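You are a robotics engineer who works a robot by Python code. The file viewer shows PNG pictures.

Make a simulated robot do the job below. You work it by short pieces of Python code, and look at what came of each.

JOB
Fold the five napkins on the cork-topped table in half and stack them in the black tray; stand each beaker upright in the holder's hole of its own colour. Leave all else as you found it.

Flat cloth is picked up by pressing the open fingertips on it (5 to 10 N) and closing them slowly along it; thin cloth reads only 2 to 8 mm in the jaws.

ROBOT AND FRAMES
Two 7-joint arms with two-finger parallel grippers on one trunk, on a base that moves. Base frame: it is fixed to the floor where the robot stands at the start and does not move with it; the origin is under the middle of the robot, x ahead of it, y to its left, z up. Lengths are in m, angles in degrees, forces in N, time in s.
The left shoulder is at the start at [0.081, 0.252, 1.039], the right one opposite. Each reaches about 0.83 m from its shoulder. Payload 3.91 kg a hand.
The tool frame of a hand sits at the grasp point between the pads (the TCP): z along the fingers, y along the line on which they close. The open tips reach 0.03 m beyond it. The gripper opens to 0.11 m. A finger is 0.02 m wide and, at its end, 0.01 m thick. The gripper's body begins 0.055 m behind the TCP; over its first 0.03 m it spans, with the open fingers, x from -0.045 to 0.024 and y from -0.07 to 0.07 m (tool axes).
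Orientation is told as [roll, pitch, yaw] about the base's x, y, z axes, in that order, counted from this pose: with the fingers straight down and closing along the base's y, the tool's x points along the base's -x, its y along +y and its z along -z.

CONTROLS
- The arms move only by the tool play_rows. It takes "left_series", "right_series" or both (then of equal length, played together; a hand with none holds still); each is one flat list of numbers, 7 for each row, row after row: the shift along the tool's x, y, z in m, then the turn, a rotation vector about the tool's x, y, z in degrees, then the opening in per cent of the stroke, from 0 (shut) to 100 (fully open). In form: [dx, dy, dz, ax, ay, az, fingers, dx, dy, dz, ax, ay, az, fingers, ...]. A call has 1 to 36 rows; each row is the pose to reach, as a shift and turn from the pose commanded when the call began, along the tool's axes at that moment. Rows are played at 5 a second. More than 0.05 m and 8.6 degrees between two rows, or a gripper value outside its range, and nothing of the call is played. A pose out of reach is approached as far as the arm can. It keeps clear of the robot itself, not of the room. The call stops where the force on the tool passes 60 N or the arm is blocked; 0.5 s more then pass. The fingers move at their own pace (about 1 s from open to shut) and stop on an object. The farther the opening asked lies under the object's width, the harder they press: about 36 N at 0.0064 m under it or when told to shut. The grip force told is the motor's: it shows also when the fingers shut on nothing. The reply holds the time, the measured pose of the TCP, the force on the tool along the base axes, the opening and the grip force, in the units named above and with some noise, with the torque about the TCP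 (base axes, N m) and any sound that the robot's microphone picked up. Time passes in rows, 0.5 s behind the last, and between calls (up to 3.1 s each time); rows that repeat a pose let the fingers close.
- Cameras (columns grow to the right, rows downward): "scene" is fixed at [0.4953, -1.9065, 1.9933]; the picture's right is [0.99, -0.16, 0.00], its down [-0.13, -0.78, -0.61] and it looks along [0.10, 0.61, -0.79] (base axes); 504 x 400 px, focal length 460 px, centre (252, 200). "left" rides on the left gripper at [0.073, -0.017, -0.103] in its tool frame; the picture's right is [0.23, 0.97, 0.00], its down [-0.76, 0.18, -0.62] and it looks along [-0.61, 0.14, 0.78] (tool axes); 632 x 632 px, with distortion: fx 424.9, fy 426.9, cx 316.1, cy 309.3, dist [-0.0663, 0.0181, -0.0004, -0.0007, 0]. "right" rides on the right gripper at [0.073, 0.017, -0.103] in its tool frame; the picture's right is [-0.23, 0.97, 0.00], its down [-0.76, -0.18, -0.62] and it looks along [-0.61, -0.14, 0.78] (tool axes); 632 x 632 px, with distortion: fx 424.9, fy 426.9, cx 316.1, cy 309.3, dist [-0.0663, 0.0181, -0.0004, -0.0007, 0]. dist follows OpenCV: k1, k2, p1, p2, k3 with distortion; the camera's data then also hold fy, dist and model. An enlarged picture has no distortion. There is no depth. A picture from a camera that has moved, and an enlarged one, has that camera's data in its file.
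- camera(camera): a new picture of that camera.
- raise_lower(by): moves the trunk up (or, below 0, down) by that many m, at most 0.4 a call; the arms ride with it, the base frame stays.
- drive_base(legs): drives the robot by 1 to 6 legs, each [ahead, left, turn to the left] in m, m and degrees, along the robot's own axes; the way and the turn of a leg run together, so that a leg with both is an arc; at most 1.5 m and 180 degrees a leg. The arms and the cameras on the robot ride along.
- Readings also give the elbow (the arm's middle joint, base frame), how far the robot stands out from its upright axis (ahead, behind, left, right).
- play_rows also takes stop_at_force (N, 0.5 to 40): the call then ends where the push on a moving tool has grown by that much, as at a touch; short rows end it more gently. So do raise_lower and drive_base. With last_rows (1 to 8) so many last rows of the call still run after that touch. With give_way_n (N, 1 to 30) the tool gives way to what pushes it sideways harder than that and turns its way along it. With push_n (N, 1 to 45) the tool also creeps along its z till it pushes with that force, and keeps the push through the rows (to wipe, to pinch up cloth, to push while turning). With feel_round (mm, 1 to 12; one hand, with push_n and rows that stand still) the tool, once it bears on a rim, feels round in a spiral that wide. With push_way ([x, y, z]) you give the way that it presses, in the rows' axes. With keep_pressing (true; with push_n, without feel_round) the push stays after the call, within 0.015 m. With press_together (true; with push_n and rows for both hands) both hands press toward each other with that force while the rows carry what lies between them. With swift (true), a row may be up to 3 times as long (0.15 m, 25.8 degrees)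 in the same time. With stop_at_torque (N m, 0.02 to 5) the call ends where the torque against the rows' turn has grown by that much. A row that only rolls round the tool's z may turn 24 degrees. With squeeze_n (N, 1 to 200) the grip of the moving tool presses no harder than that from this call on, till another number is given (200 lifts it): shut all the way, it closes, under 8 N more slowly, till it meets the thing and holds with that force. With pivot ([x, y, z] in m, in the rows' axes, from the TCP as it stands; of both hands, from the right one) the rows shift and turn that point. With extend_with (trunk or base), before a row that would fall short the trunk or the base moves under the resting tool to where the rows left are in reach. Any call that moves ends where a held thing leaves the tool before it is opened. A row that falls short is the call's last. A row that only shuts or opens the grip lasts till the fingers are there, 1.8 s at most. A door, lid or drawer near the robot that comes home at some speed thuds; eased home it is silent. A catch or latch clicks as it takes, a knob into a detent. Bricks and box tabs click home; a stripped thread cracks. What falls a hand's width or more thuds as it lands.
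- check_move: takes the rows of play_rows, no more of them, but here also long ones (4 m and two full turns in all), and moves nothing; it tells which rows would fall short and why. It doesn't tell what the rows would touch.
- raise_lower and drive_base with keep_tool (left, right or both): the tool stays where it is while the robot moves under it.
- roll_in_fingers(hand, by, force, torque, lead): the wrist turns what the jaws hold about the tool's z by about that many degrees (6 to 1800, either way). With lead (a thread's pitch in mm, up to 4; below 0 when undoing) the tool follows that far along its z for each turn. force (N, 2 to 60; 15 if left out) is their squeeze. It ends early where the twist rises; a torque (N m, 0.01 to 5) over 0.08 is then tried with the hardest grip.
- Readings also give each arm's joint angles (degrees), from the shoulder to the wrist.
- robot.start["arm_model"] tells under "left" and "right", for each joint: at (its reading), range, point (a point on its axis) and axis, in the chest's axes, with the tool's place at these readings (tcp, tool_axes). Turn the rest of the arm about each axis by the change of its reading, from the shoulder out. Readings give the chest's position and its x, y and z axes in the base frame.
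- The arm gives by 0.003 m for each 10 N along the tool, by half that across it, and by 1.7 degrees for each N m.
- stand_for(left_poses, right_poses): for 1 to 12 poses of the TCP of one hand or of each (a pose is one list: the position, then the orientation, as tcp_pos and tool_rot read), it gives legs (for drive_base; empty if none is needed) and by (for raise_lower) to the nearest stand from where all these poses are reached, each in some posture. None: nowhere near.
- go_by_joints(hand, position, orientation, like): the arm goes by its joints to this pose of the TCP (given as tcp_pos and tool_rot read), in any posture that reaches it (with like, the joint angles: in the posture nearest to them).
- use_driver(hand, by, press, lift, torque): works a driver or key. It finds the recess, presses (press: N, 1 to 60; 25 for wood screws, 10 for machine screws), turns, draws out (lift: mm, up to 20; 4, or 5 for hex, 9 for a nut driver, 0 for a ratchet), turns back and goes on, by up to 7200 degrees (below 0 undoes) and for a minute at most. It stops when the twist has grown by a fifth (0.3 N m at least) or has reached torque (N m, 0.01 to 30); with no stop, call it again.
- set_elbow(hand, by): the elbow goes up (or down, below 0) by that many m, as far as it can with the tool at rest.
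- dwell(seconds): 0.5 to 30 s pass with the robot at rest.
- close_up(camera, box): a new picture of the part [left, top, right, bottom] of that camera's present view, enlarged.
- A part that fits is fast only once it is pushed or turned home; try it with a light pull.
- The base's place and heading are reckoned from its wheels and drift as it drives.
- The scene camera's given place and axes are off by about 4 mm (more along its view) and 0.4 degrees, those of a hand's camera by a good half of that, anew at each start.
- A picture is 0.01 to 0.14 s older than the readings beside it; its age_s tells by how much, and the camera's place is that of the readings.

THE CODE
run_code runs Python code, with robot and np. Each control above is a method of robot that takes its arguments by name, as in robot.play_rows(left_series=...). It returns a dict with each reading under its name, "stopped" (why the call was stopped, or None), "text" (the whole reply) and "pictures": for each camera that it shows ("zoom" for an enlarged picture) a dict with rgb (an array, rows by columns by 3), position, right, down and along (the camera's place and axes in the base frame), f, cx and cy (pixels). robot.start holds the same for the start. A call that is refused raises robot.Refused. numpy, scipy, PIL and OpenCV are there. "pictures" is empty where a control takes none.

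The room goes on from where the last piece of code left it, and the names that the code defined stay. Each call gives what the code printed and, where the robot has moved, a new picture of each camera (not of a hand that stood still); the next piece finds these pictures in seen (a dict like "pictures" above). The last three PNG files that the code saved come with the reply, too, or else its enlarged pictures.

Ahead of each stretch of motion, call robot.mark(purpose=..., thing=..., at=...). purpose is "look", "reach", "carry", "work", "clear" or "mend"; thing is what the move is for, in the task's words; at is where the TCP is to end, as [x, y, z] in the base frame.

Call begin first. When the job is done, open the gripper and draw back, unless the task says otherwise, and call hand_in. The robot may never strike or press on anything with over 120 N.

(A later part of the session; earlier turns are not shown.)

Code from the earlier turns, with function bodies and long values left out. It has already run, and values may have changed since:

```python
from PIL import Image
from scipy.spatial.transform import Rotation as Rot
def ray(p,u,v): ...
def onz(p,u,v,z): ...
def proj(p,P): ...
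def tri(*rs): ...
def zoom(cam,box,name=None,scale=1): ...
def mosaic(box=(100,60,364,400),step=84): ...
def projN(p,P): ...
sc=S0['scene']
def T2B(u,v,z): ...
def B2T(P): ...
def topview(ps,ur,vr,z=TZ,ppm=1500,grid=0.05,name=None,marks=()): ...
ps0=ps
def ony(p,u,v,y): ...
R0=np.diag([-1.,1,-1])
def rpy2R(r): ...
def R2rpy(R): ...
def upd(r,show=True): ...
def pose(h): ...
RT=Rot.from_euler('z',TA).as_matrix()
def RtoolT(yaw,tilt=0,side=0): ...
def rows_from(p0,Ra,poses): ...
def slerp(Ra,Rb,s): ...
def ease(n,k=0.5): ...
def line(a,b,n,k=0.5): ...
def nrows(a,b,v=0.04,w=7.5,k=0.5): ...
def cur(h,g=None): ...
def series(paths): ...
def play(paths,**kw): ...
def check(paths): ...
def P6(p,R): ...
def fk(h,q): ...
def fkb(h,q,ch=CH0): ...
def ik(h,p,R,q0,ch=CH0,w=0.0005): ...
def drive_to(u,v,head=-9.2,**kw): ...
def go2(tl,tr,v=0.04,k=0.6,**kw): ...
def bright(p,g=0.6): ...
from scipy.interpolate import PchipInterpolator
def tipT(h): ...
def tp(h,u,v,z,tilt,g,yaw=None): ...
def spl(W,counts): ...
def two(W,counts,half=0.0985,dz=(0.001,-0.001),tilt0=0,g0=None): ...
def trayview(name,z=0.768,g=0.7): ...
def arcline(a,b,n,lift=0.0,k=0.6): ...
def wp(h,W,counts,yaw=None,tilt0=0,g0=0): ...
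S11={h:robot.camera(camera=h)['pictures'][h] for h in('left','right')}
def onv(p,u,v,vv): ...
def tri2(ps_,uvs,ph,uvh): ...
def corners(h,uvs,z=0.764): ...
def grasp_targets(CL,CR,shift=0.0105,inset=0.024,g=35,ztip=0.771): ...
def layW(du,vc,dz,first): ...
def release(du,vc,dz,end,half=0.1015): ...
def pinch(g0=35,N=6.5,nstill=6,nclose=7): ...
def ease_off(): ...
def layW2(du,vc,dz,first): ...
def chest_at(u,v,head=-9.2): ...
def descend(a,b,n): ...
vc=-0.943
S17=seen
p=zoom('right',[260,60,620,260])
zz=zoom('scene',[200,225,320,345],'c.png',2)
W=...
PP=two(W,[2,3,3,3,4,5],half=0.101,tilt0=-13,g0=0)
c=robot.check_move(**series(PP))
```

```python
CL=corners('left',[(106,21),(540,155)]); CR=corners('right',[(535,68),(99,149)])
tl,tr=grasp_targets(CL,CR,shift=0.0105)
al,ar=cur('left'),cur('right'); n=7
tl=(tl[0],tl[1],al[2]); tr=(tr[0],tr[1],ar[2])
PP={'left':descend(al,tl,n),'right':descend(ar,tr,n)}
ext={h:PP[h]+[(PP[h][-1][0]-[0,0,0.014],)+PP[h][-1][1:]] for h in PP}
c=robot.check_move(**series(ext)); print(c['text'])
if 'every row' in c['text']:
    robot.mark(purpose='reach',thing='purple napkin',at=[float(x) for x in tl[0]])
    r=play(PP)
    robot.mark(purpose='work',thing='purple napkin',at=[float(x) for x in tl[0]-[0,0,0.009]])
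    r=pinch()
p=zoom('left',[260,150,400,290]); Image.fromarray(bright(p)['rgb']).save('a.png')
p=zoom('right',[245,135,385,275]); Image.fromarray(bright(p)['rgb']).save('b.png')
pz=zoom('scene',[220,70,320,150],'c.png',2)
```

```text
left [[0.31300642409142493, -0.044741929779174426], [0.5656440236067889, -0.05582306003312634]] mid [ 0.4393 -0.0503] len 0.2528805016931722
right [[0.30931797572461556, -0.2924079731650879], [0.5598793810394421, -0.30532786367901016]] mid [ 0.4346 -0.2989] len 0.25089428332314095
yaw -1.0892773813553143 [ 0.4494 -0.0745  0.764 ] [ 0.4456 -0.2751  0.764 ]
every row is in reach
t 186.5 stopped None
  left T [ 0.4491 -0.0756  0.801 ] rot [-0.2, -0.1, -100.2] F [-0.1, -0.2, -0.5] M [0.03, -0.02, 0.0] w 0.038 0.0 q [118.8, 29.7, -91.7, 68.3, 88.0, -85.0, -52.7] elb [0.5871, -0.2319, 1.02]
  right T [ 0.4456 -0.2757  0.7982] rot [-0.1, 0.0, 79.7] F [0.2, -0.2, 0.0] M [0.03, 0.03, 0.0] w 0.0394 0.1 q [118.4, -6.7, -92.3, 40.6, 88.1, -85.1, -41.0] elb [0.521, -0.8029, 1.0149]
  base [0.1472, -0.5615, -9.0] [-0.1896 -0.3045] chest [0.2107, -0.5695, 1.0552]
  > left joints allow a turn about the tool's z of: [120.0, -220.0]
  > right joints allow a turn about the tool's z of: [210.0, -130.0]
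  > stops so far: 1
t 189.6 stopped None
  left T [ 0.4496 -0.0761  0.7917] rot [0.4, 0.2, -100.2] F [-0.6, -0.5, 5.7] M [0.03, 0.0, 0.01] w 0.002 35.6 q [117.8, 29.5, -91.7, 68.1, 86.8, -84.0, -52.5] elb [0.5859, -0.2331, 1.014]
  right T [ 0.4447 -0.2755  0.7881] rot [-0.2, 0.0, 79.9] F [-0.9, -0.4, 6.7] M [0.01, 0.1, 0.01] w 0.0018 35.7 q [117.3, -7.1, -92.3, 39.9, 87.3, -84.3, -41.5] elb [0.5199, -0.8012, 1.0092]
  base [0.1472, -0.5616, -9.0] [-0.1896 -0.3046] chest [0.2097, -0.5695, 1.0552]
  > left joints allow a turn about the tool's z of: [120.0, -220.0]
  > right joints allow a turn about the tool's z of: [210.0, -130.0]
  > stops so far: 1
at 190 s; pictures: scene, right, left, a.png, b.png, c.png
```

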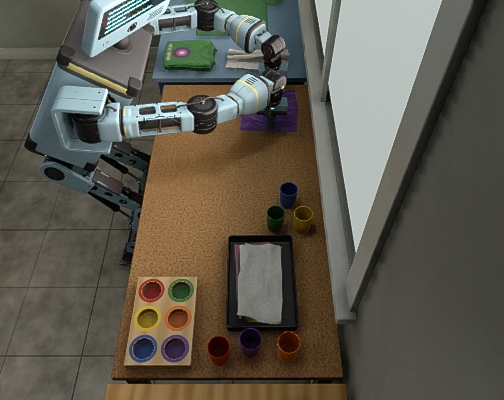

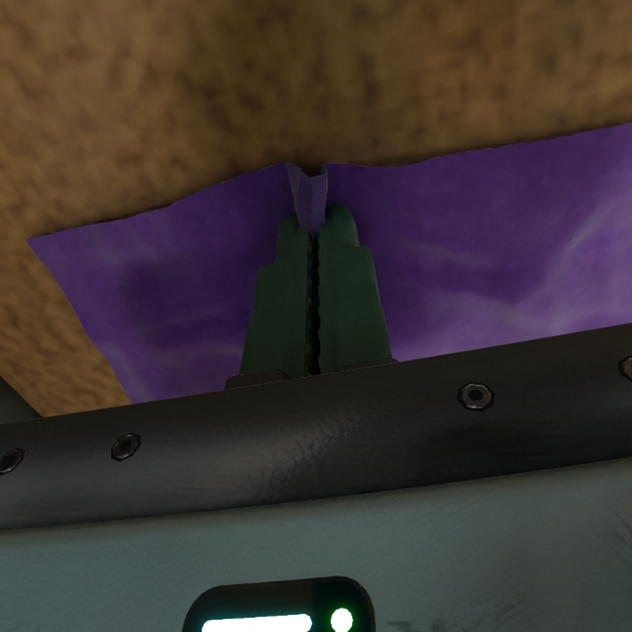

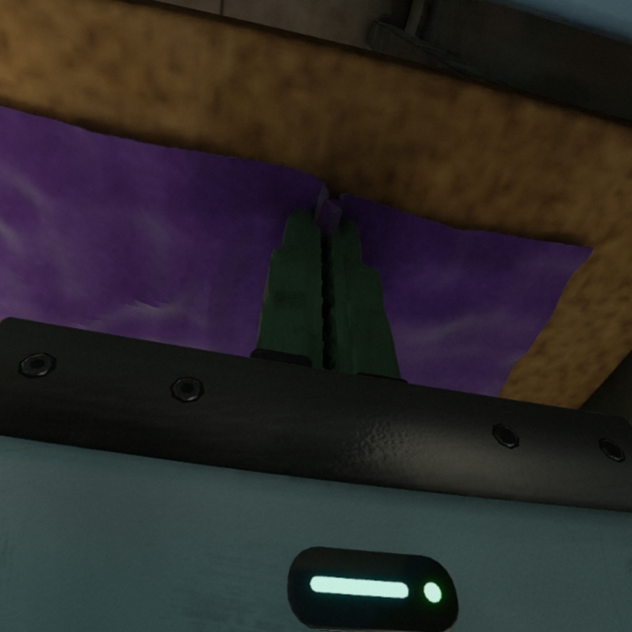

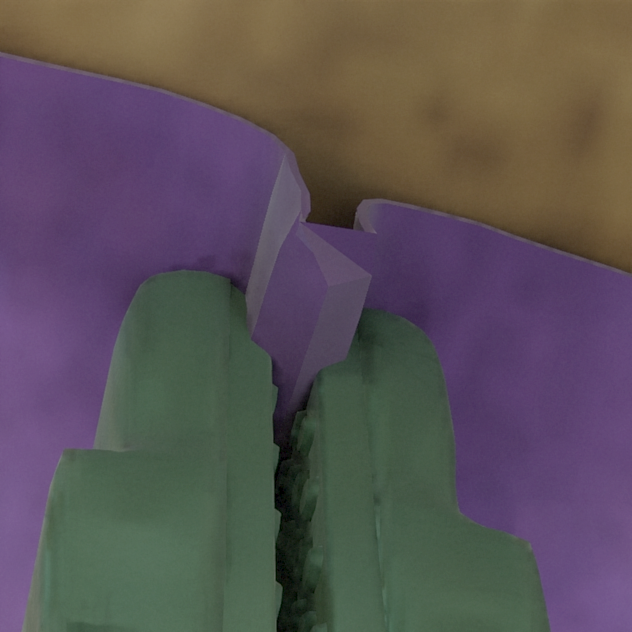

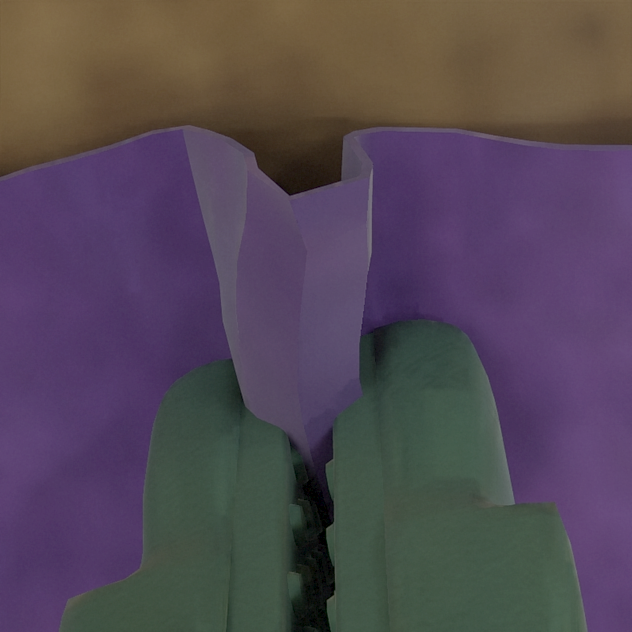

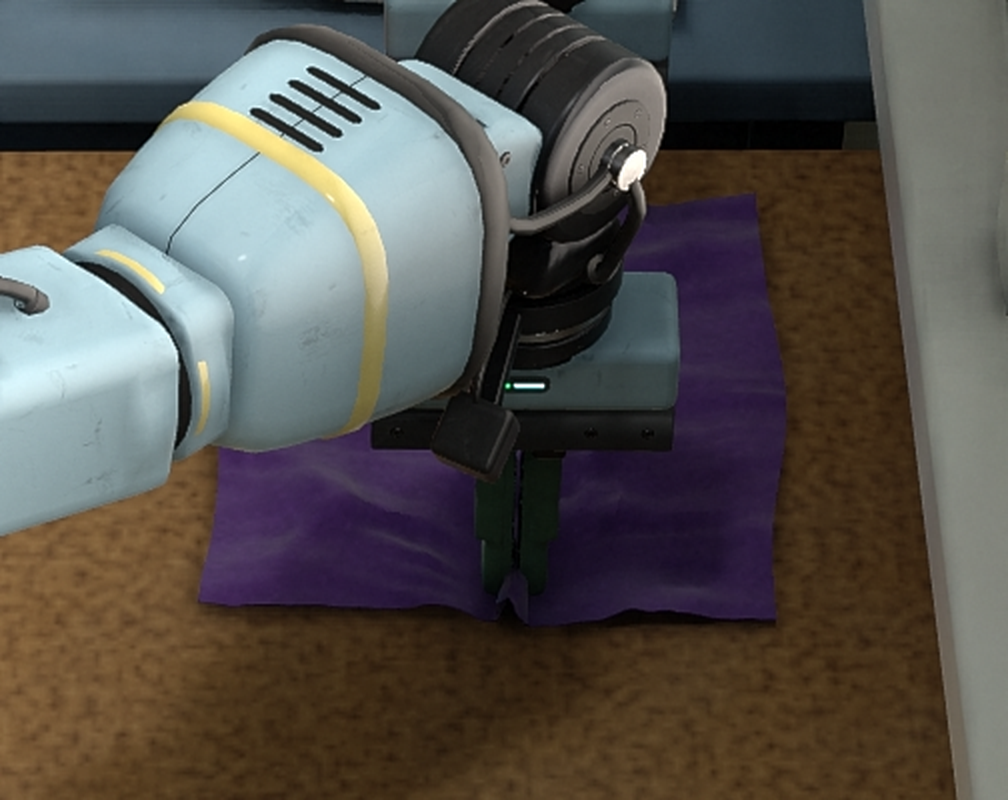

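```python
corners('left',[(593,250)]); corners('right',[(26,239)])
print(B2T(onz(pz,199/2,601/2,0.763))+[0.003,-0.019,0])
robot.mark(purpose='work',thing='purple napkin',at=[float(x) for x in T2B(0.26,-0.24,0.975)])
W=[[0.445,-0.177,0.82,0,0],[0.425,-0.195,0.89,0,0],[0.35,-0.265,0.94,0,0],[0.262,-0.335,0.95,0,0]]
r=play(two(W,[5,4,5,5],half=0.100,g0=0))
if min(r['left_grip_width'],r['right_grip_width'])>0.001 and r['stopped'] is None:
    robot.mark(purpose='carry',thing='purple napkin',at=[float(x) for x in T2B(0.257,-0.82,0.98)])
    r=drive_to(-0.195,-0.888)
S18={h:robot.camera(camera=h)['pictures'][h] for h in('left','right')}
topview([bright(S18['left'])],(0.0,0.6),(-1.12,-0.68),z=0.792,ppm=1600,name='a.png')
topview([bright(S18['right'])],(0.0,0.6),(-1.12,-0.68),z=0.792,ppm=1600,name='b.png');
```

```text
left [[0.5488264282049838, -0.055711044886381525]] mid [ 0.5488 -0.0557] len 0.0
right [[0.5438250203579496, -0.30398912129246425]] mid [ 0.5438 -0.304 ] len 0.0
[ 0.326  -0.2964  0.763 ]
t 193.9 stopped None
  left T [ 0.2618 -0.2335  0.9778] rot [-0.2, -0.1, -99.4] F [-0.3, -0.2, -1.0] M [0.02, -0.04, 0.0] w 0.002 36.2 q [134.5, 24.4, -81.8, 106.0, 103.8, -99.3, -7.2] elb [0.5868, -0.2611, 1.1112]
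  right T [ 0.2628 -0.4354  0.9758] rot [0.4, -0.2, 80.7] F [0.3, 0.0, 0.0] M [0.0, 0.04, -0.01] w 0.0018 36.2 q [132.6, 36.0, -79.7, 112.0, 103.6, -101.5, -11.4] elb [0.441, -1.0339, 1.097]
  base [0.1471, -0.5616, -9.0] [-0.1897 -0.3047] chest [0.2108, -0.5694, 1.0564]
  > left joints allow a turn about the tool's z of: [160.0, -190.0]
  > right joints allow a turn about the tool's z of: [190.0, -160.0]
  > stops so far: 1
leg [-0.0062858375794060395, -0.5833363112501446, -0.1999999999999993]
t 199.4 stopped None
  left T [ 0.2604 -0.816   0.9781] rot [-0.2, -0.1, -99.1] F [-0.4, -0.3, -0.8] M [0.04, -0.05, 0.0] w 0.002 35.6 q [134.5, 24.5, -81.8, 105.9, 103.7, -99.3, -7.3] elb [0.4911, -0.835, 1.111]
  right T [ 0.2624 -1.0175  0.9755] rot [0.4, -0.2, 81.1] F [0.1, -0.1, 0.0] M [0.01, 0.02, 0.0] w 0.0018 36.3 q [132.6, 35.9, -79.7, 112.0, 103.6, -101.5, -11.4] elb [0.349, -1.608, 1.097]
  base [0.0535, -1.1371, -8.5] [-0.1901 -0.8877] chest [0.1155, -1.1462, 1.0564]
  > stops so far: 1
at 200 s; pictures: scene, right, left, a.png, b.png
```

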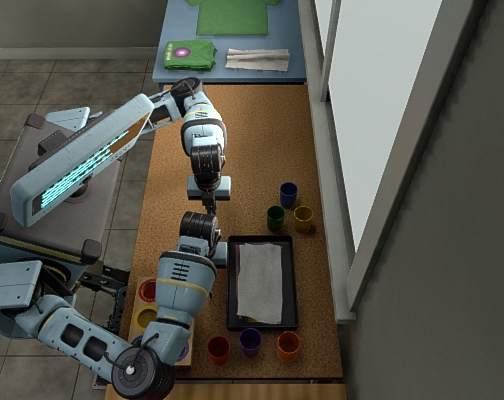

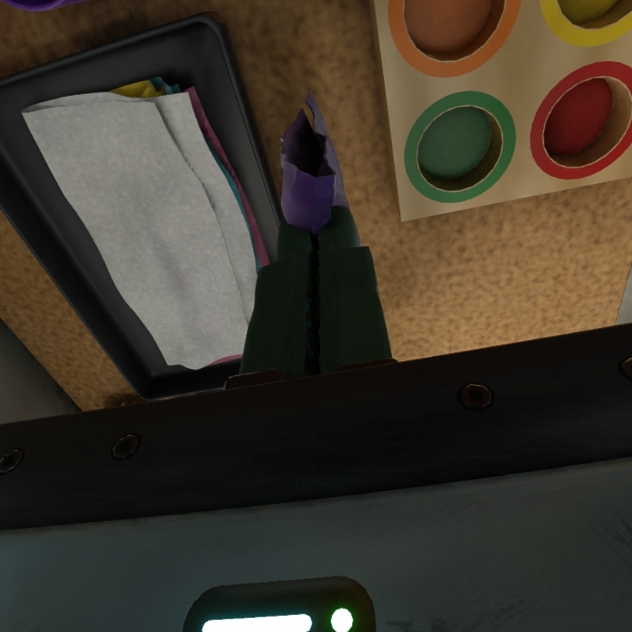

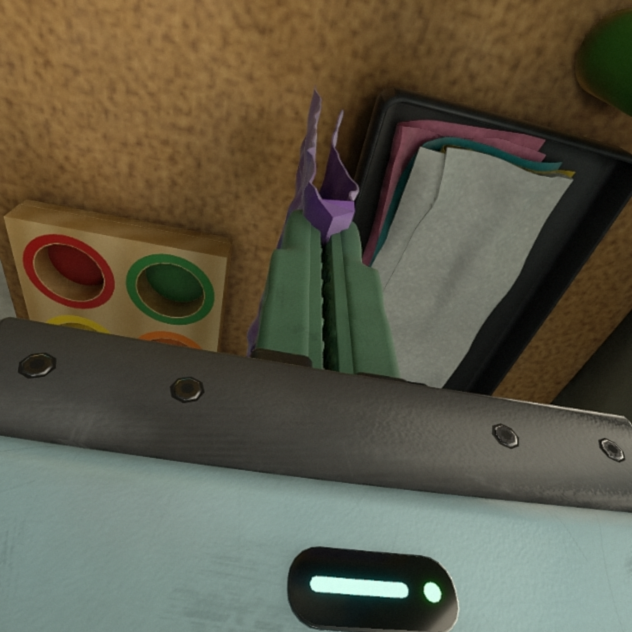

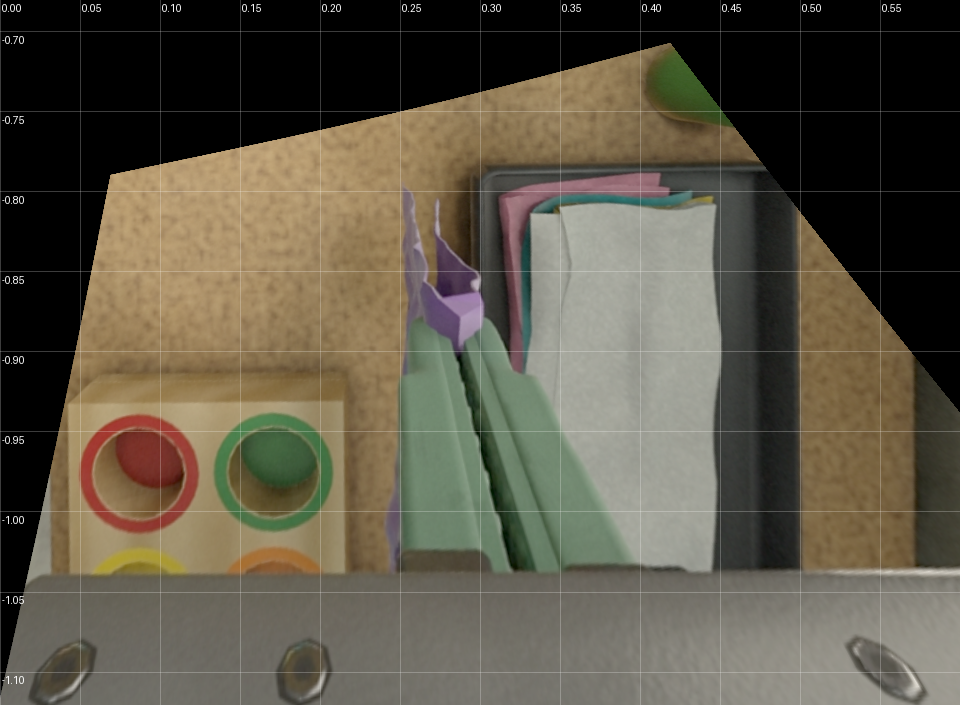

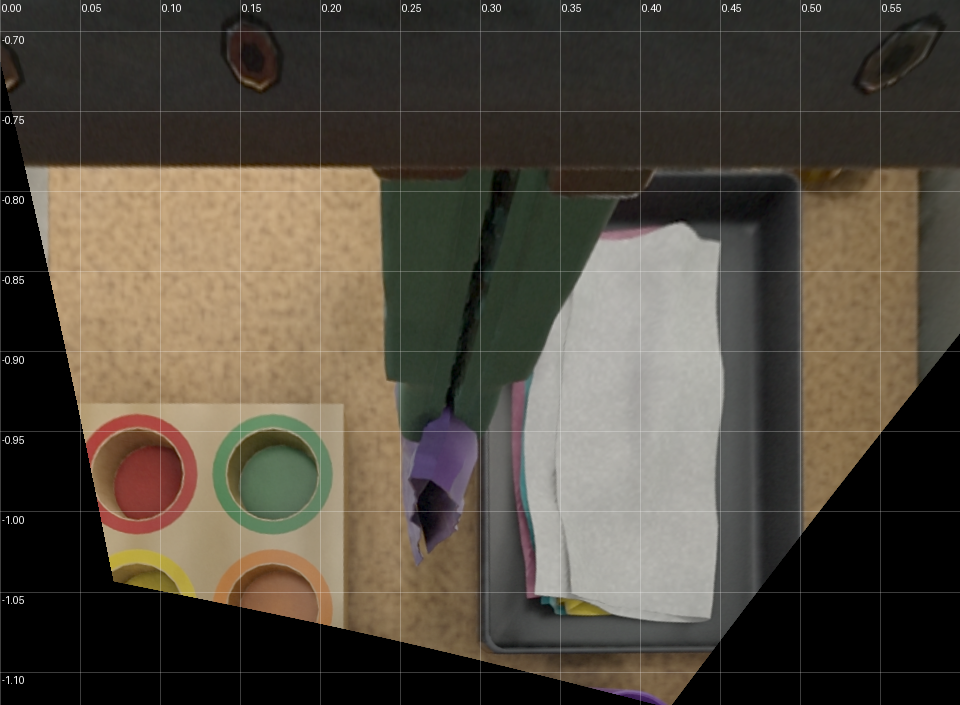

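```python
vc=-0.936
W=[[0.37,-0.93,0.945,5,0],[0.448,vc,0.927,9,0],[0.460,vc,0.910,9,0],[0.451,vc,0.892,10,0],[0.444,vc,0.872,12,0],[0.425,vc,0.852,16,0],[0.402,vc,0.832,22,0],[0.379,vc,0.816,29,0],[0.360,vc,0.811,35,0]]
PP=two(W,[6,5,3,2,2,2,2,2,3],half=0.100)
c=robot.check_move(**series(PP)); print(c['text'])
if 'every row' in c['text']:
    robot.mark(purpose='carry',thing='purple napkin',at=[float(x) for x in PP['left'][-1][0]])
    r=play(PP)
zz=zoom('scene',[200,225,320,345]); Image.fromarray(bright(zz)['rgb']).resize((1008,800),Image.LANCZOS).save('c.png')
```

```text
every row is in reach
t 205.8 stopped None
  left T [ 0.3431 -0.8355  0.8364] rot [34.8, -0.1, -99.2] F [-1.0, 0.3, -0.3] M [-0.03, -0.1, -0.01] w 0.002 36.0 q [124.1, 22.0, -100.1, 112.5, 51.8, -82.3, 5.4] elb [0.5, -0.85, 1.044]
  right T [ 0.3424 -1.0354  0.8351] rot [-34.9, -0.1, 80.9] F [0.2, -0.2, 0.0] M [0.03, 0.05, 0.01] w 0.0018 35.7 q [118.4, 42.0, -94.6, 122.8, 47.7, -81.4, -4.0] elb [0.329, -1.6341, 1.0191]
  base [0.0535, -1.1369, -8.5] [-0.1901 -0.8875] chest [0.1159, -1.1452, 1.0557]
  > left joints allow a turn about the tool's z of: [210.0, -240.0]
  > right joints allow a turn about the tool's z of: [260.0, -200.0]
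  > stops so far: 1
at 206 s; pictures: scene, right, left, c.png
```

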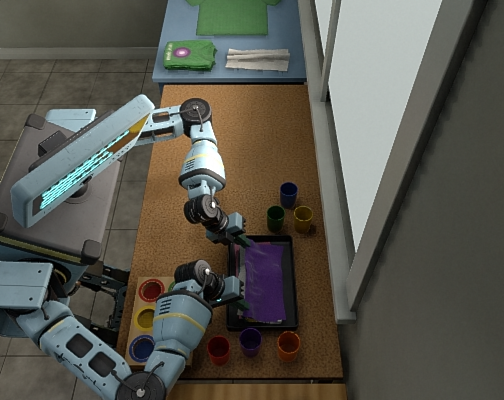

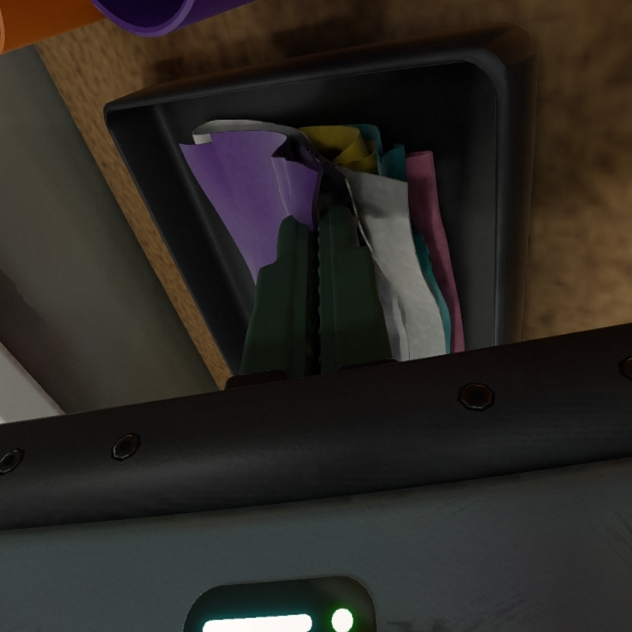

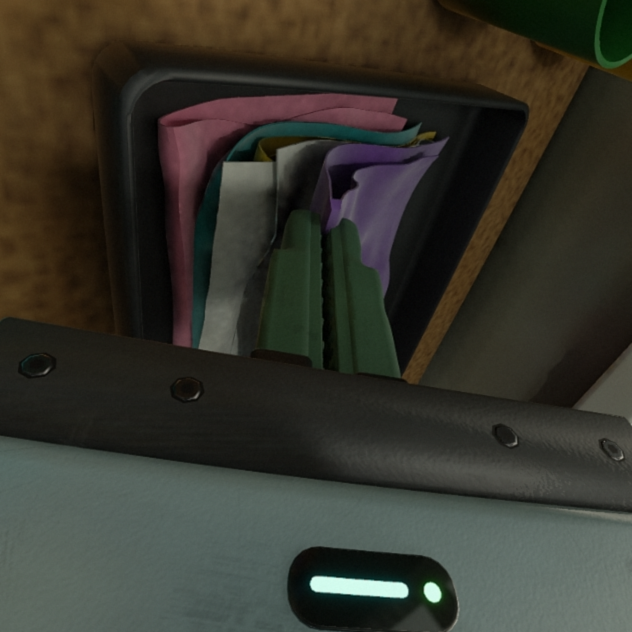

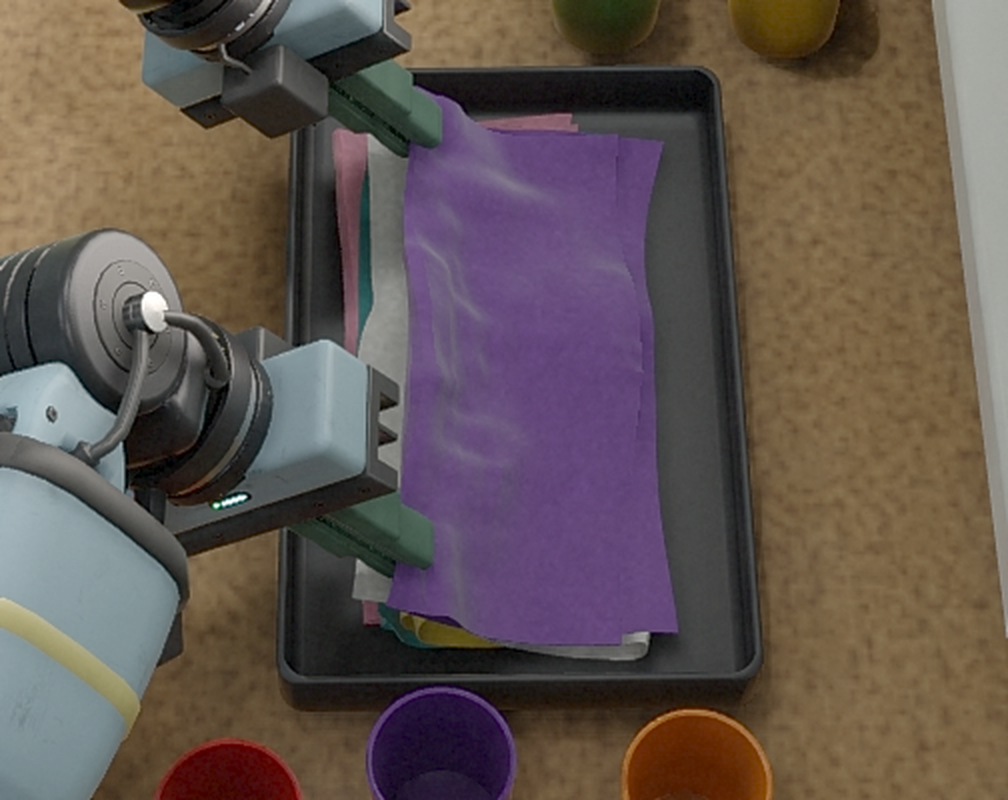

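```python
W=[[0.395,vc,0.830,24,0],[0.436,vc,0.866,13,0],[0.463,vc,0.887,9,0],[0.460,vc,0.873,10,0],[0.441,vc,0.853,13,0],[0.418,vc,0.832,19,0],[0.394,vc,0.815,27,0],[0.371,vc,0.808,35,0]]
PP=two(W,[3,3,4,3,2,2,2,3],half=0.100,tilt0=35)
c=robot.check_move(**series(PP)); print(c['text'])
if 'every row' in c['text']:
    robot.mark(purpose='mend',thing='purple napkin',at=[float(x) for x in PP['left'][-1][0]])
    r=play(PP)
zz=zoom('scene',[200,225,320,345]); Image.fromarray(bright(zz)['rgb']).resize((1008,800),Image.LANCZOS).save('c.png')
```

```text
every row is in reach
t 210.6 stopped None
  left T [ 0.3529 -0.8359  0.8344] rot [35.1, 0.0, -99.2] F [-0.8, 0.0, -0.3] M [0.0, -0.07, 0.01] w 0.002 36.1 q [124.6, 21.4, -101.5, 110.5, 51.7, -80.4, 5.0] elb [0.5, -0.852, 1.048]
  right T [ 0.3538 -1.036   0.8312] rot [-35.0, -0.2, 80.7] F [0.2, -0.3, -0.1] M [0.04, 0.04, 0.02] w 0.0018 35.6 q [118.2, 41.4, -95.2, 120.2, 47.5, -79.7, -4.9] elb [0.3309, -1.6319, 1.0202]
  base [0.0535, -1.1369, -8.5] [-0.1901 -0.8875] chest [0.1154, -1.1452, 1.0569]
  > left joints allow a turn about the tool's z of: [200.0, -240.0]
  > right joints allow a turn about the tool's z of: [260.0, -200.0]
  > stops so far: 1
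at 211 s; pictures: scene, right, left, c.png
```

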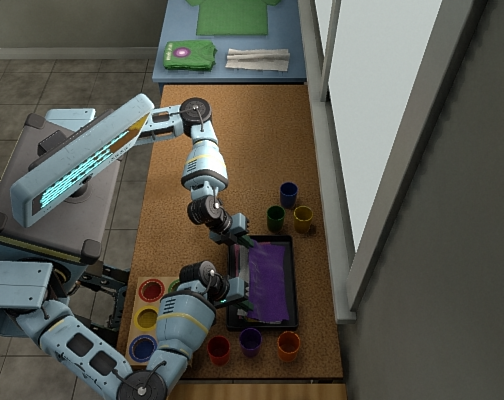

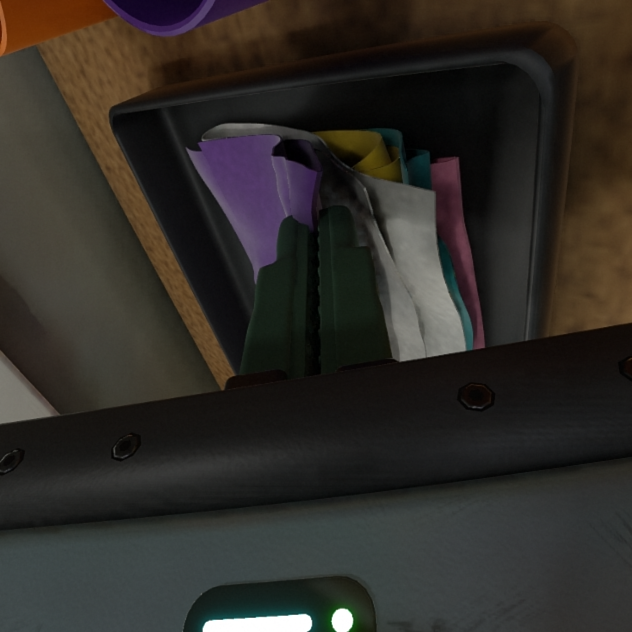

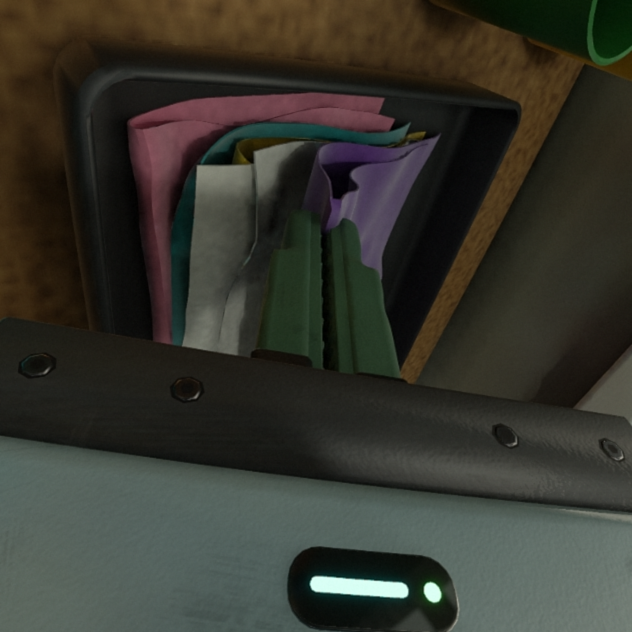

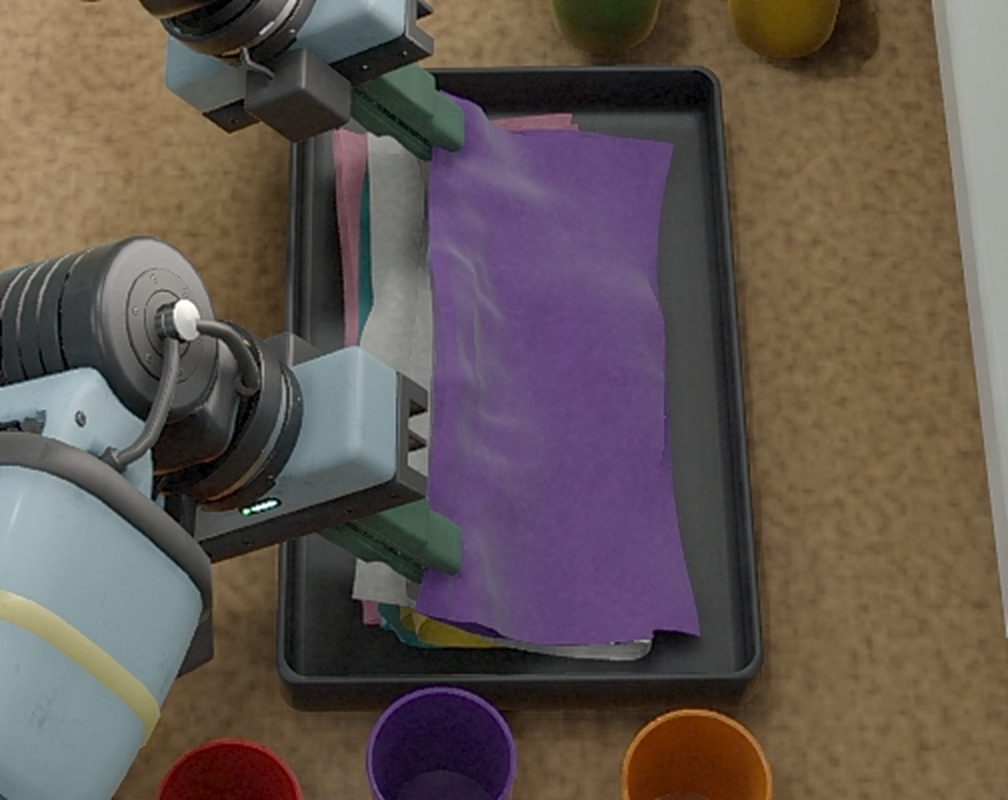

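```python
topview([bright(p) for p in ps0],(0.40,0.58),(-0.78,-0.58),z=0.835,ppm=4000,grid=0.01,name='a.png')
topview([bright(p) for p in ps0],(0.24,0.51),(-1.19,-1.08),z=0.835,ppm=4000,grid=0.01,name='b.png')
topview([bright(S11['left'])],(0.40,0.58),(-0.78,-0.58),z=0.835,ppm=4000,grid=0.01,name='c.png');
```

```text
at 211 s; pictures: a.png, b.png, c.png
```

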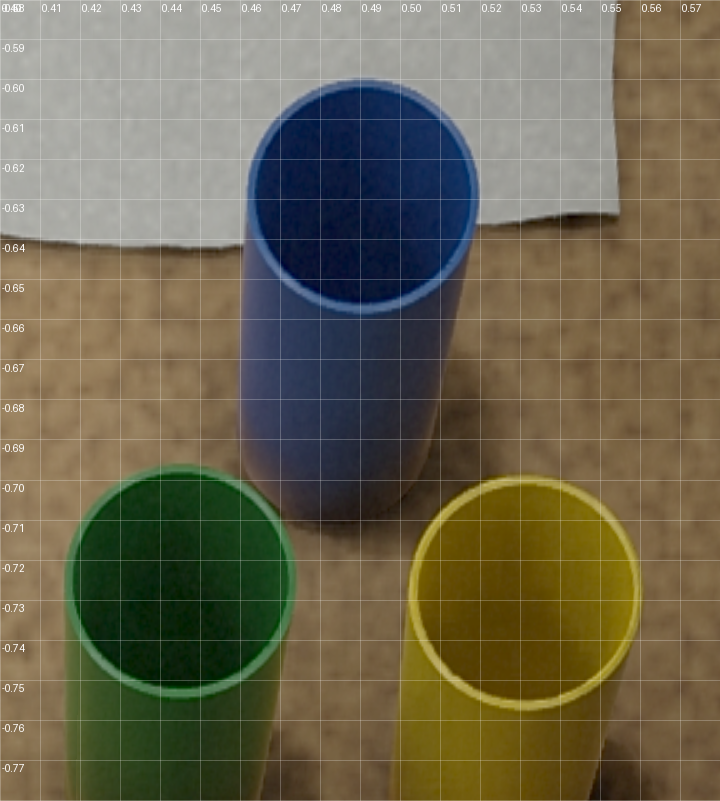

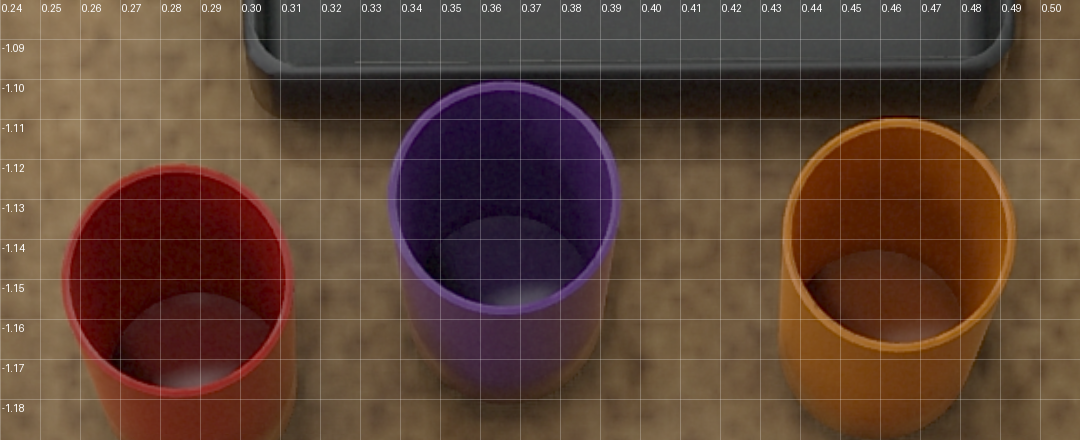

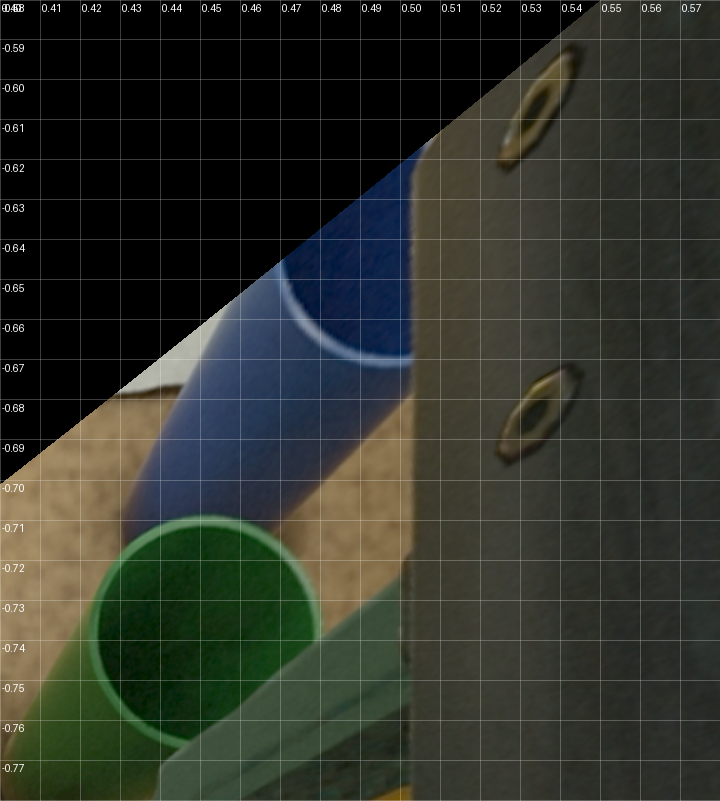

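```python
BK=dict(blue=(0.4906,-0.6292),green=(0.445,-0.7255),yellow=(0.531,-0.7283),red=(0.2843,-1.150),purple=(0.366,-1.1295),orange=(0.4646,-1.139))
HO=dict(red=(0.082,-0.970),green=(0.166,-0.970),yellow=(0.082,-1.0545),orange=(0.166,-1.0545),blue=(0.082,-1.139),purple=(0.166,-1.139))
OFF=np.array([0.0045,-0.006])
def Rg(yaw,tilt=0):
    """fingers tilted forward about the closing axis, then the whole turned about the vertical"""
    return RT@Rot.from_euler('z',yaw,degrees=True).as_matrix()@Rot.from_euler('y',-tilt,degrees=True).as_matrix()@R0
def gp(uv,z,yaw,tilt=0,g=70): return (T2B(uv[0],uv[1],z),Rg(yaw,tilt),g)
def o(d,k): return np.array(d[k])+OFF
parkR=gp((0.35,-1.2),0.95,0); parkL=gp((0.42,-0.70),0.95,0)
tests={'green':('left',-20,0,-50),'yellow':('left',0,15,-60),'blue':('left',0,0,-60),'orange':('right',10,0,30),'purple':('right',10,0,30),'red':('right',10,0,40)}
for k,(h,y0,t,y1) in tests.items():
    P=[gp(o(BK,k),0.93,y0,t),gp(o(BK,k),0.829,y0,t),gp(o(BK,k),0.93,y0,t),gp(o(HO,k),0.93,y1,t),gp(o(HO,k),0.832,y1,t)]
    oth='right' if h=='left' else 'left'
    print(k,robot.check_move(**series({h:P,oth:[parkR if oth=='right' else parkL]*5}))['text'])
Image.new('RGB',(8,8)).save('a.png')
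```

```text
green every row is in reach
yellow left hand would fall short: row 4, 5 (row 4: the arm would meet the robot's body; short by 0.013 m and 1.0 degrees; another posture of the arm reaches the last pose; with extend_with the robot looks for a place from which the rows are in reach)
blue left hand would fall short: row 4, 5 (row 4: the arm would meet the robot's body; short by 0.136 m and 13.0 degrees; no clear posture reaches the last pose from here; it does with the base 0.0 m ahead and -0.1 to the left; it does with the tool turned by [-27.0, 12.0, 0.0] degrees about the base axes; with extend_with the robot looks for a place from which the rows are in reach)
orange every row is in reach
purple every row is in reach
red right hand would fall short: row 4, 5 (row 4: the arm would meet the robot's body; short by 0.017 m and 2.0 degrees; the last pose is in reach with the trunk moved by 0.05 m; with extend_with the robot looks for a place from which the rows are in reach)
at 211 s; pictures: scene, a.png
```

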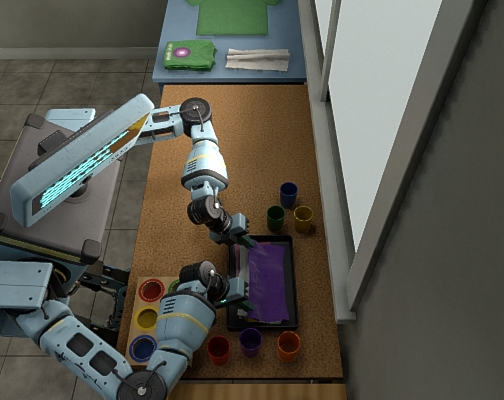

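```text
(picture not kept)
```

```python
for t,y1 in((15,-90),(15,-120),(22,-90),(22,-115),(30,-90),(30,-110)):
    k='yellow';h='left';y0=-20
    P=[gp(o(BK,k),0.93,y0,t),gp(o(BK,k),0.829,y0,t),gp(o(BK,k),0.93,y0,t),gp((0.25,-0.95),0.93,y1*0.7,t),gp(o(HO,k)+[-0.012,-0.012],0.90,y1,t),gp(o(HO,k)+[-0.012,-0.012],0.832,y1,t)]
    print(t,y1,robot.check_move(**series({h:P,'right':[gp((0.33,-1.25),0.95,0)]*6}))['text'][:200])
for t,y1 in((0,70),(0,90),(12,90),(12,130)):
    k='red';h='right';y0=20
    P=[gp(o(BK,k),0.93,y0,t),gp(o(BK,k),0.829,y0,t),gp(o(BK,k),0.93,y0,t),gp(o(HO,k),0.90,y1,t),gp(o(HO,k),0.832,y1,t)]
    print('red',t,y1,robot.check_move(**series({h:P,'left':[parkL]*5}))['text'][:200])
Image.new('RGB',(8,8)).save('a.png')
```

```text
15 -90 every row is in reach
15 -120 every row is in reach
22 -90 every row is in reach
22 -115 every row is in reach
30 -90 every row is in reach
30 -110 every row is in reach
red 0 70 right hand would fall short: row 5 (row 5: joint 4 at its end (1 is at the shoulder); short by 0.046 m and 0.0 degrees; the last pose is in reach with the trunk moved by 0.05 m; with extend_with the r
red 0 90 right hand would fall short: row 5 (row 5: joint 4 at its end (1 is at the shoulder); short by 0.046 m and 0.0 degrees; the last pose is in reach with the trunk moved by 0.05 m; with extend_with the r
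red 12 90 right hand would fall short: row 4, 5 (row 4: joint 4 at its end (1 is at the shoulder); short by 0.086 m and 22.0 degrees; the last pose is in reach with the trunk moved by 0.1 m; with extend_with th
red 12 130 every row is in reach
at 211 s; pictures: scene, a.png
```

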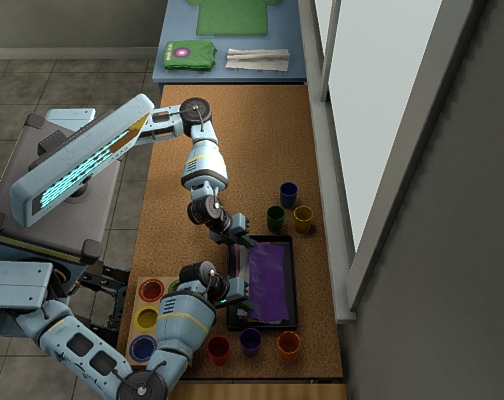

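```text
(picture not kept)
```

```python
robot.mark(purpose='clear',thing='purple napkin',at=[float(x) for x in T2B(0.335,-0.836,0.88)])
W=[[0.367,vc,0.808,36,0],[0.363,vc,0.810,36,14],[0.348,vc,0.825,34,18],[0.338,vc,0.858,26,28]]
r=play(two(W,[1,3,3,3],half=0.100,tilt0=35,g0=0))
def path(h,Ws,counts,g0=None):
    """Ws: list of (pos,R,g); smooth through them from the present pose"""
    a=cur(h,g0); K=[a]+list(Ws); t=np.r_[0,np.cumsum(counts)]
    rv=[Rot.from_matrix(k[1]@a[1].T).as_rotvec() for k in K]
    X=np.array([np.r_[B2T(k[0]),RT.T@w,k[2]] for k,w in zip(K,rv)])
    if len(K)==2: Y=X[0]+ease(int(t[-1]),0.7)[:,None]*(X[1]-X[0])
    else: Y=PchipInterpolator(t,X,axis=0)(np.arange(1,t[-1]+1))
    return [(T2B(*y[:3]),Rot.from_rotvec(RT@y[3:6]).as_matrix()@a[1],y[6]) for y in Y]
def steps(h,P):
    a=cur(h); Q=[a]+P
    return max(np.linalg.norm(Q[i+1][0]-Q[i][0]) for i in range(len(P))), max(np.degrees(Rot.from_matrix(Q[i].__getitem__(1).T@Q[i+1][1]).magnitude()) for i in range(len(P)))
g_,p_=o(BK,'green'),o(BK,'purple')
PL=path('left',[(T2B(0.385,-0.79,0.915),slerp(pose('left')[1],Rg(-45),0.55),55),gp(g_,0.89,-45,0,69)],[5,6])
PR=path('right',[(T2B(0.345,-1.08,0.915),slerp(pose('right')[1],Rg(45),0.55),55),gp(p_,0.895,45,0,69)],[5,6])
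print(steps('left',PL),steps('right',PR))
robot.mark(purpose='reach',thing='green beaker',at=[float(x) for x in PL[-1][0]])
r=play({'left':PL,'right':PR})
def look(h,c,z,r_=0.029,name='a.png',w=0.06,extra=()):
    p=robot.camera(camera=h)['pictures'][h]
    topview([bright(p)],(c[0]-w,c[0]+w),(c[1]-w,c[1]+w),z=z,ppm=6000,grid=0.01,name=name,marks=[(c[0],c[1],r_),(c[0],c[1])]+list(extra)); return p
look('left',g_,0.835); look('right',p_,0.835,name='b.png')
pt=trayview('c.png')
```

```text
t 213.1 stopped None
  left T [ 0.3251 -0.836   0.8854] rot [25.9, -0.1, -99.3] F [-0.7, -0.1, -0.6] M [0.0, -0.12, 0.01] w 0.0304 0.0 q [128.7, 22.5, -94.2, 111.7, 68.0, -85.7, -0.1] elb [0.4978, -0.8469, 1.0751]
  right T [ 0.3244 -1.036   0.8845] rot [-26.0, 0.3, 80.7] F [0.2, -0.4, 0.1] M [0.04, 0.02, 0.02] w 0.0311 0.0 q [124.7, 41.8, -90.0, 122.0, 65.7, -86.5, -8.3] elb [0.3312, -1.6339, 1.0529]
  base [0.0535, -1.1369, -8.5] [-0.1901 -0.8875] chest [0.1155, -1.1452, 1.057]
  > left joints allow a turn about the tool's z of: [180.0, -190.0]
  > right joints allow a turn about the tool's z of: [200.0, -170.0]
  > stops so far: 1
(np.float64(0.018203105923404815), np.float64(6.375067890589957)) (np.float64(0.013702711248283232), np.float64(6.369637026323444))
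t 215.8 stopped None
  left T [ 0.4495 -0.7315  0.8905] rot [0.2, 0.0, -54.2] F [-0.2, -0.1, -0.8] M [0.02, -0.02, 0.0] w 0.0745 0.0 q [125.6, 20.5, -87.4, 65.0, 90.3, -94.0, -1.1] elb [0.501, -0.859, 1.0589]
  right T [ 0.3714 -1.135   0.8939] rot [-0.3, 0.0, 35.9] F [0.3, -0.1, 0.1] M [0.01, 0.04, 0.02] w 0.0761 0.0 q [124.0, 45.1, -84.3, 94.3, 90.7, -96.2, 4.9] elb [0.3169, -1.647, 1.051]
  base [0.0535, -1.1369, -8.5] [-0.1901 -0.8875] chest [0.1159, -1.1455, 1.0554]
  > left joints allow a turn about the tool's z of: [170.0, -170.0]
  > right joints allow a turn about the tool's z of: [160.0, -170.0]
  > stops so far: 1
at 216 s; pictures: scene, right, left, a.png, b.png, c.png
```

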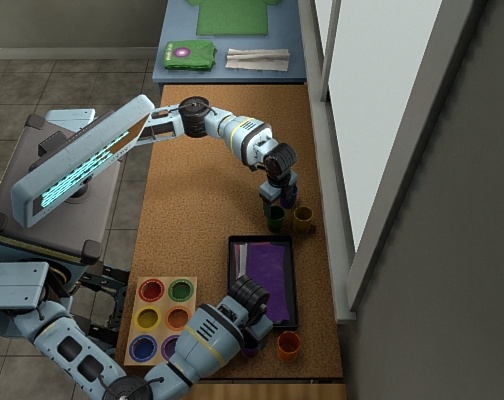

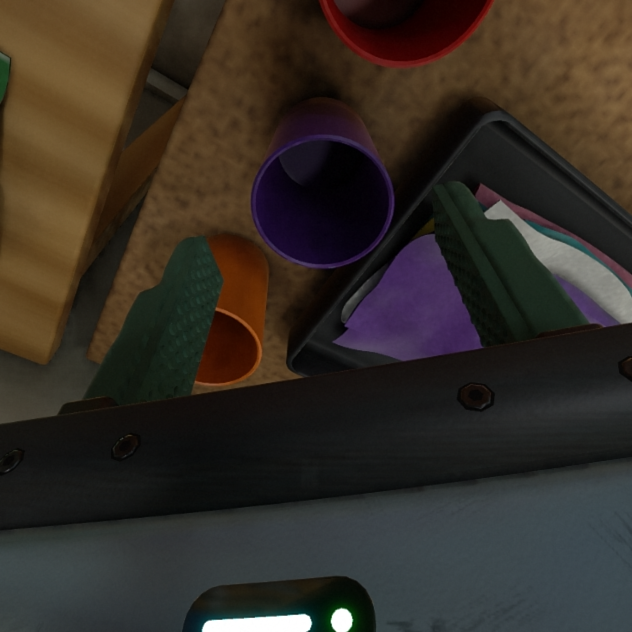

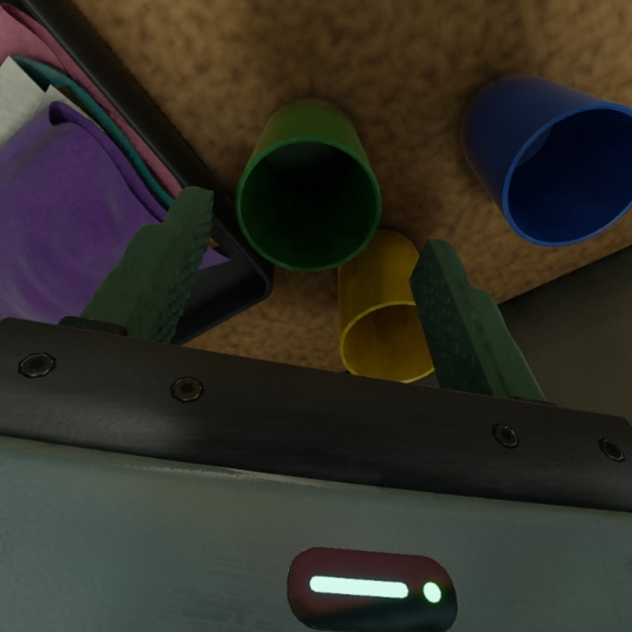

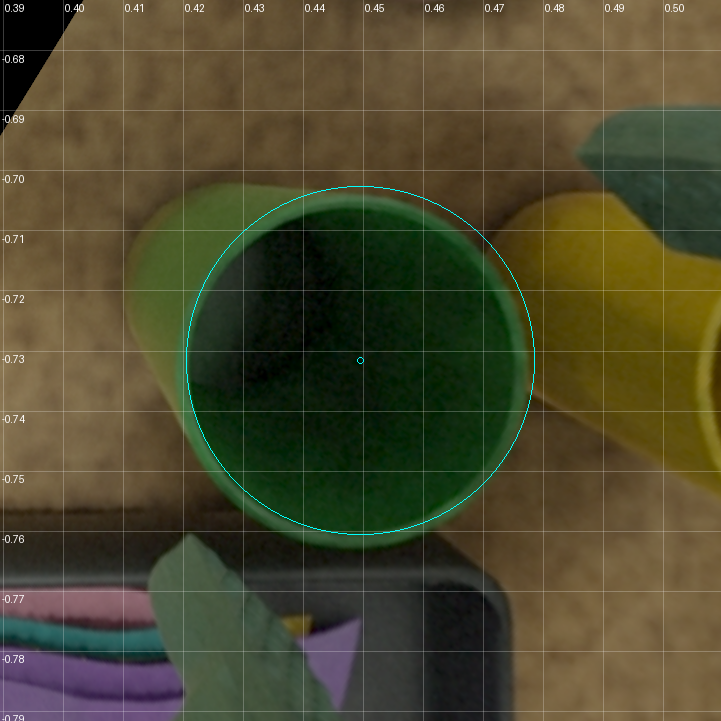

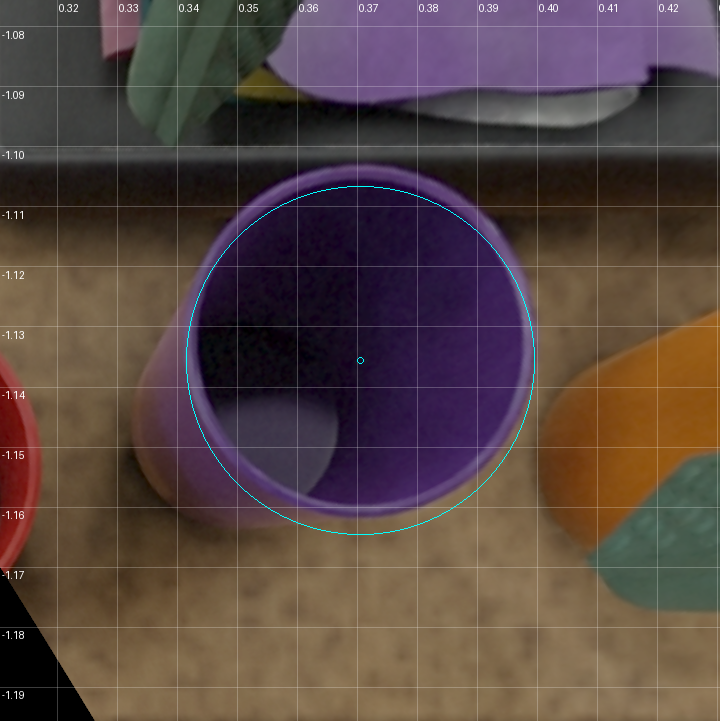

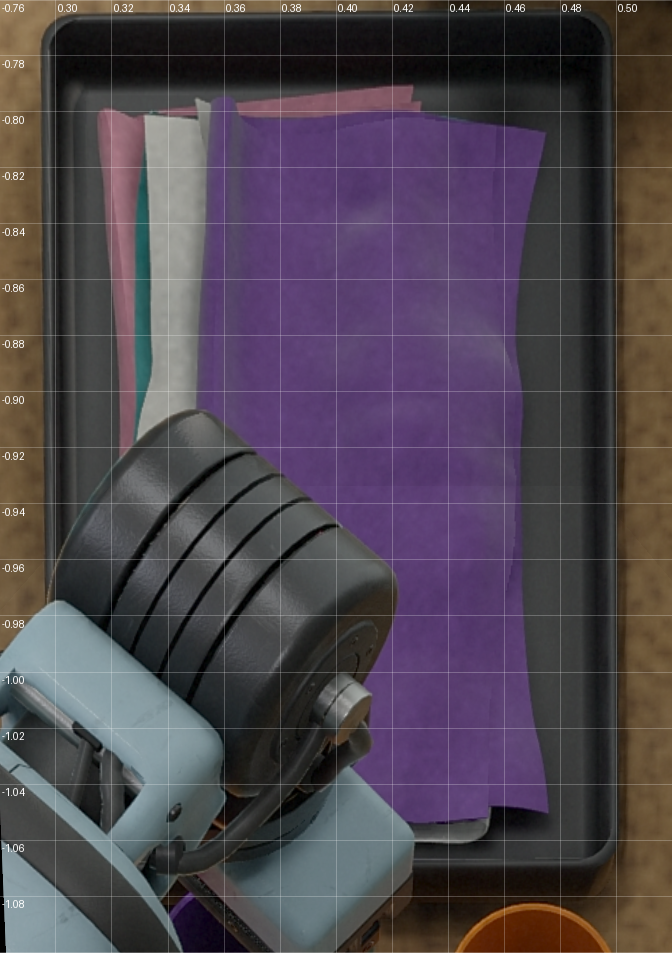

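```python
S19=seen
off=T2B(*OFF,0)-T2B(0,0,0)
print(tri2(sc,(346,384),S19['right'],(50,362)))
for z in(0.78,0.8,0.85): print(B2T(onz(S19['right'],160,0,z)),B2T(onz(S19['right'],8,57,z)))
p=zoom('right',[0,0,200,200]); Image.fromarray(bright(p)['rgb']).save('a.png')
```

```text
(array([ 0.6162, -1.2285,  0.7694]), [0.000870688192104971, 0.0008706881921045624])
[ 0.3477 -1.2277  0.78  ] [ 0.4043 -1.281   0.78  ]
[ 0.3439 -1.2228  0.8   ] [ 0.3953 -1.2711  0.8   ]
[ 0.3345 -1.2104  0.85  ] [ 0.3728 -1.2464  0.85  ]
at 216 s; pictures: a.png
```

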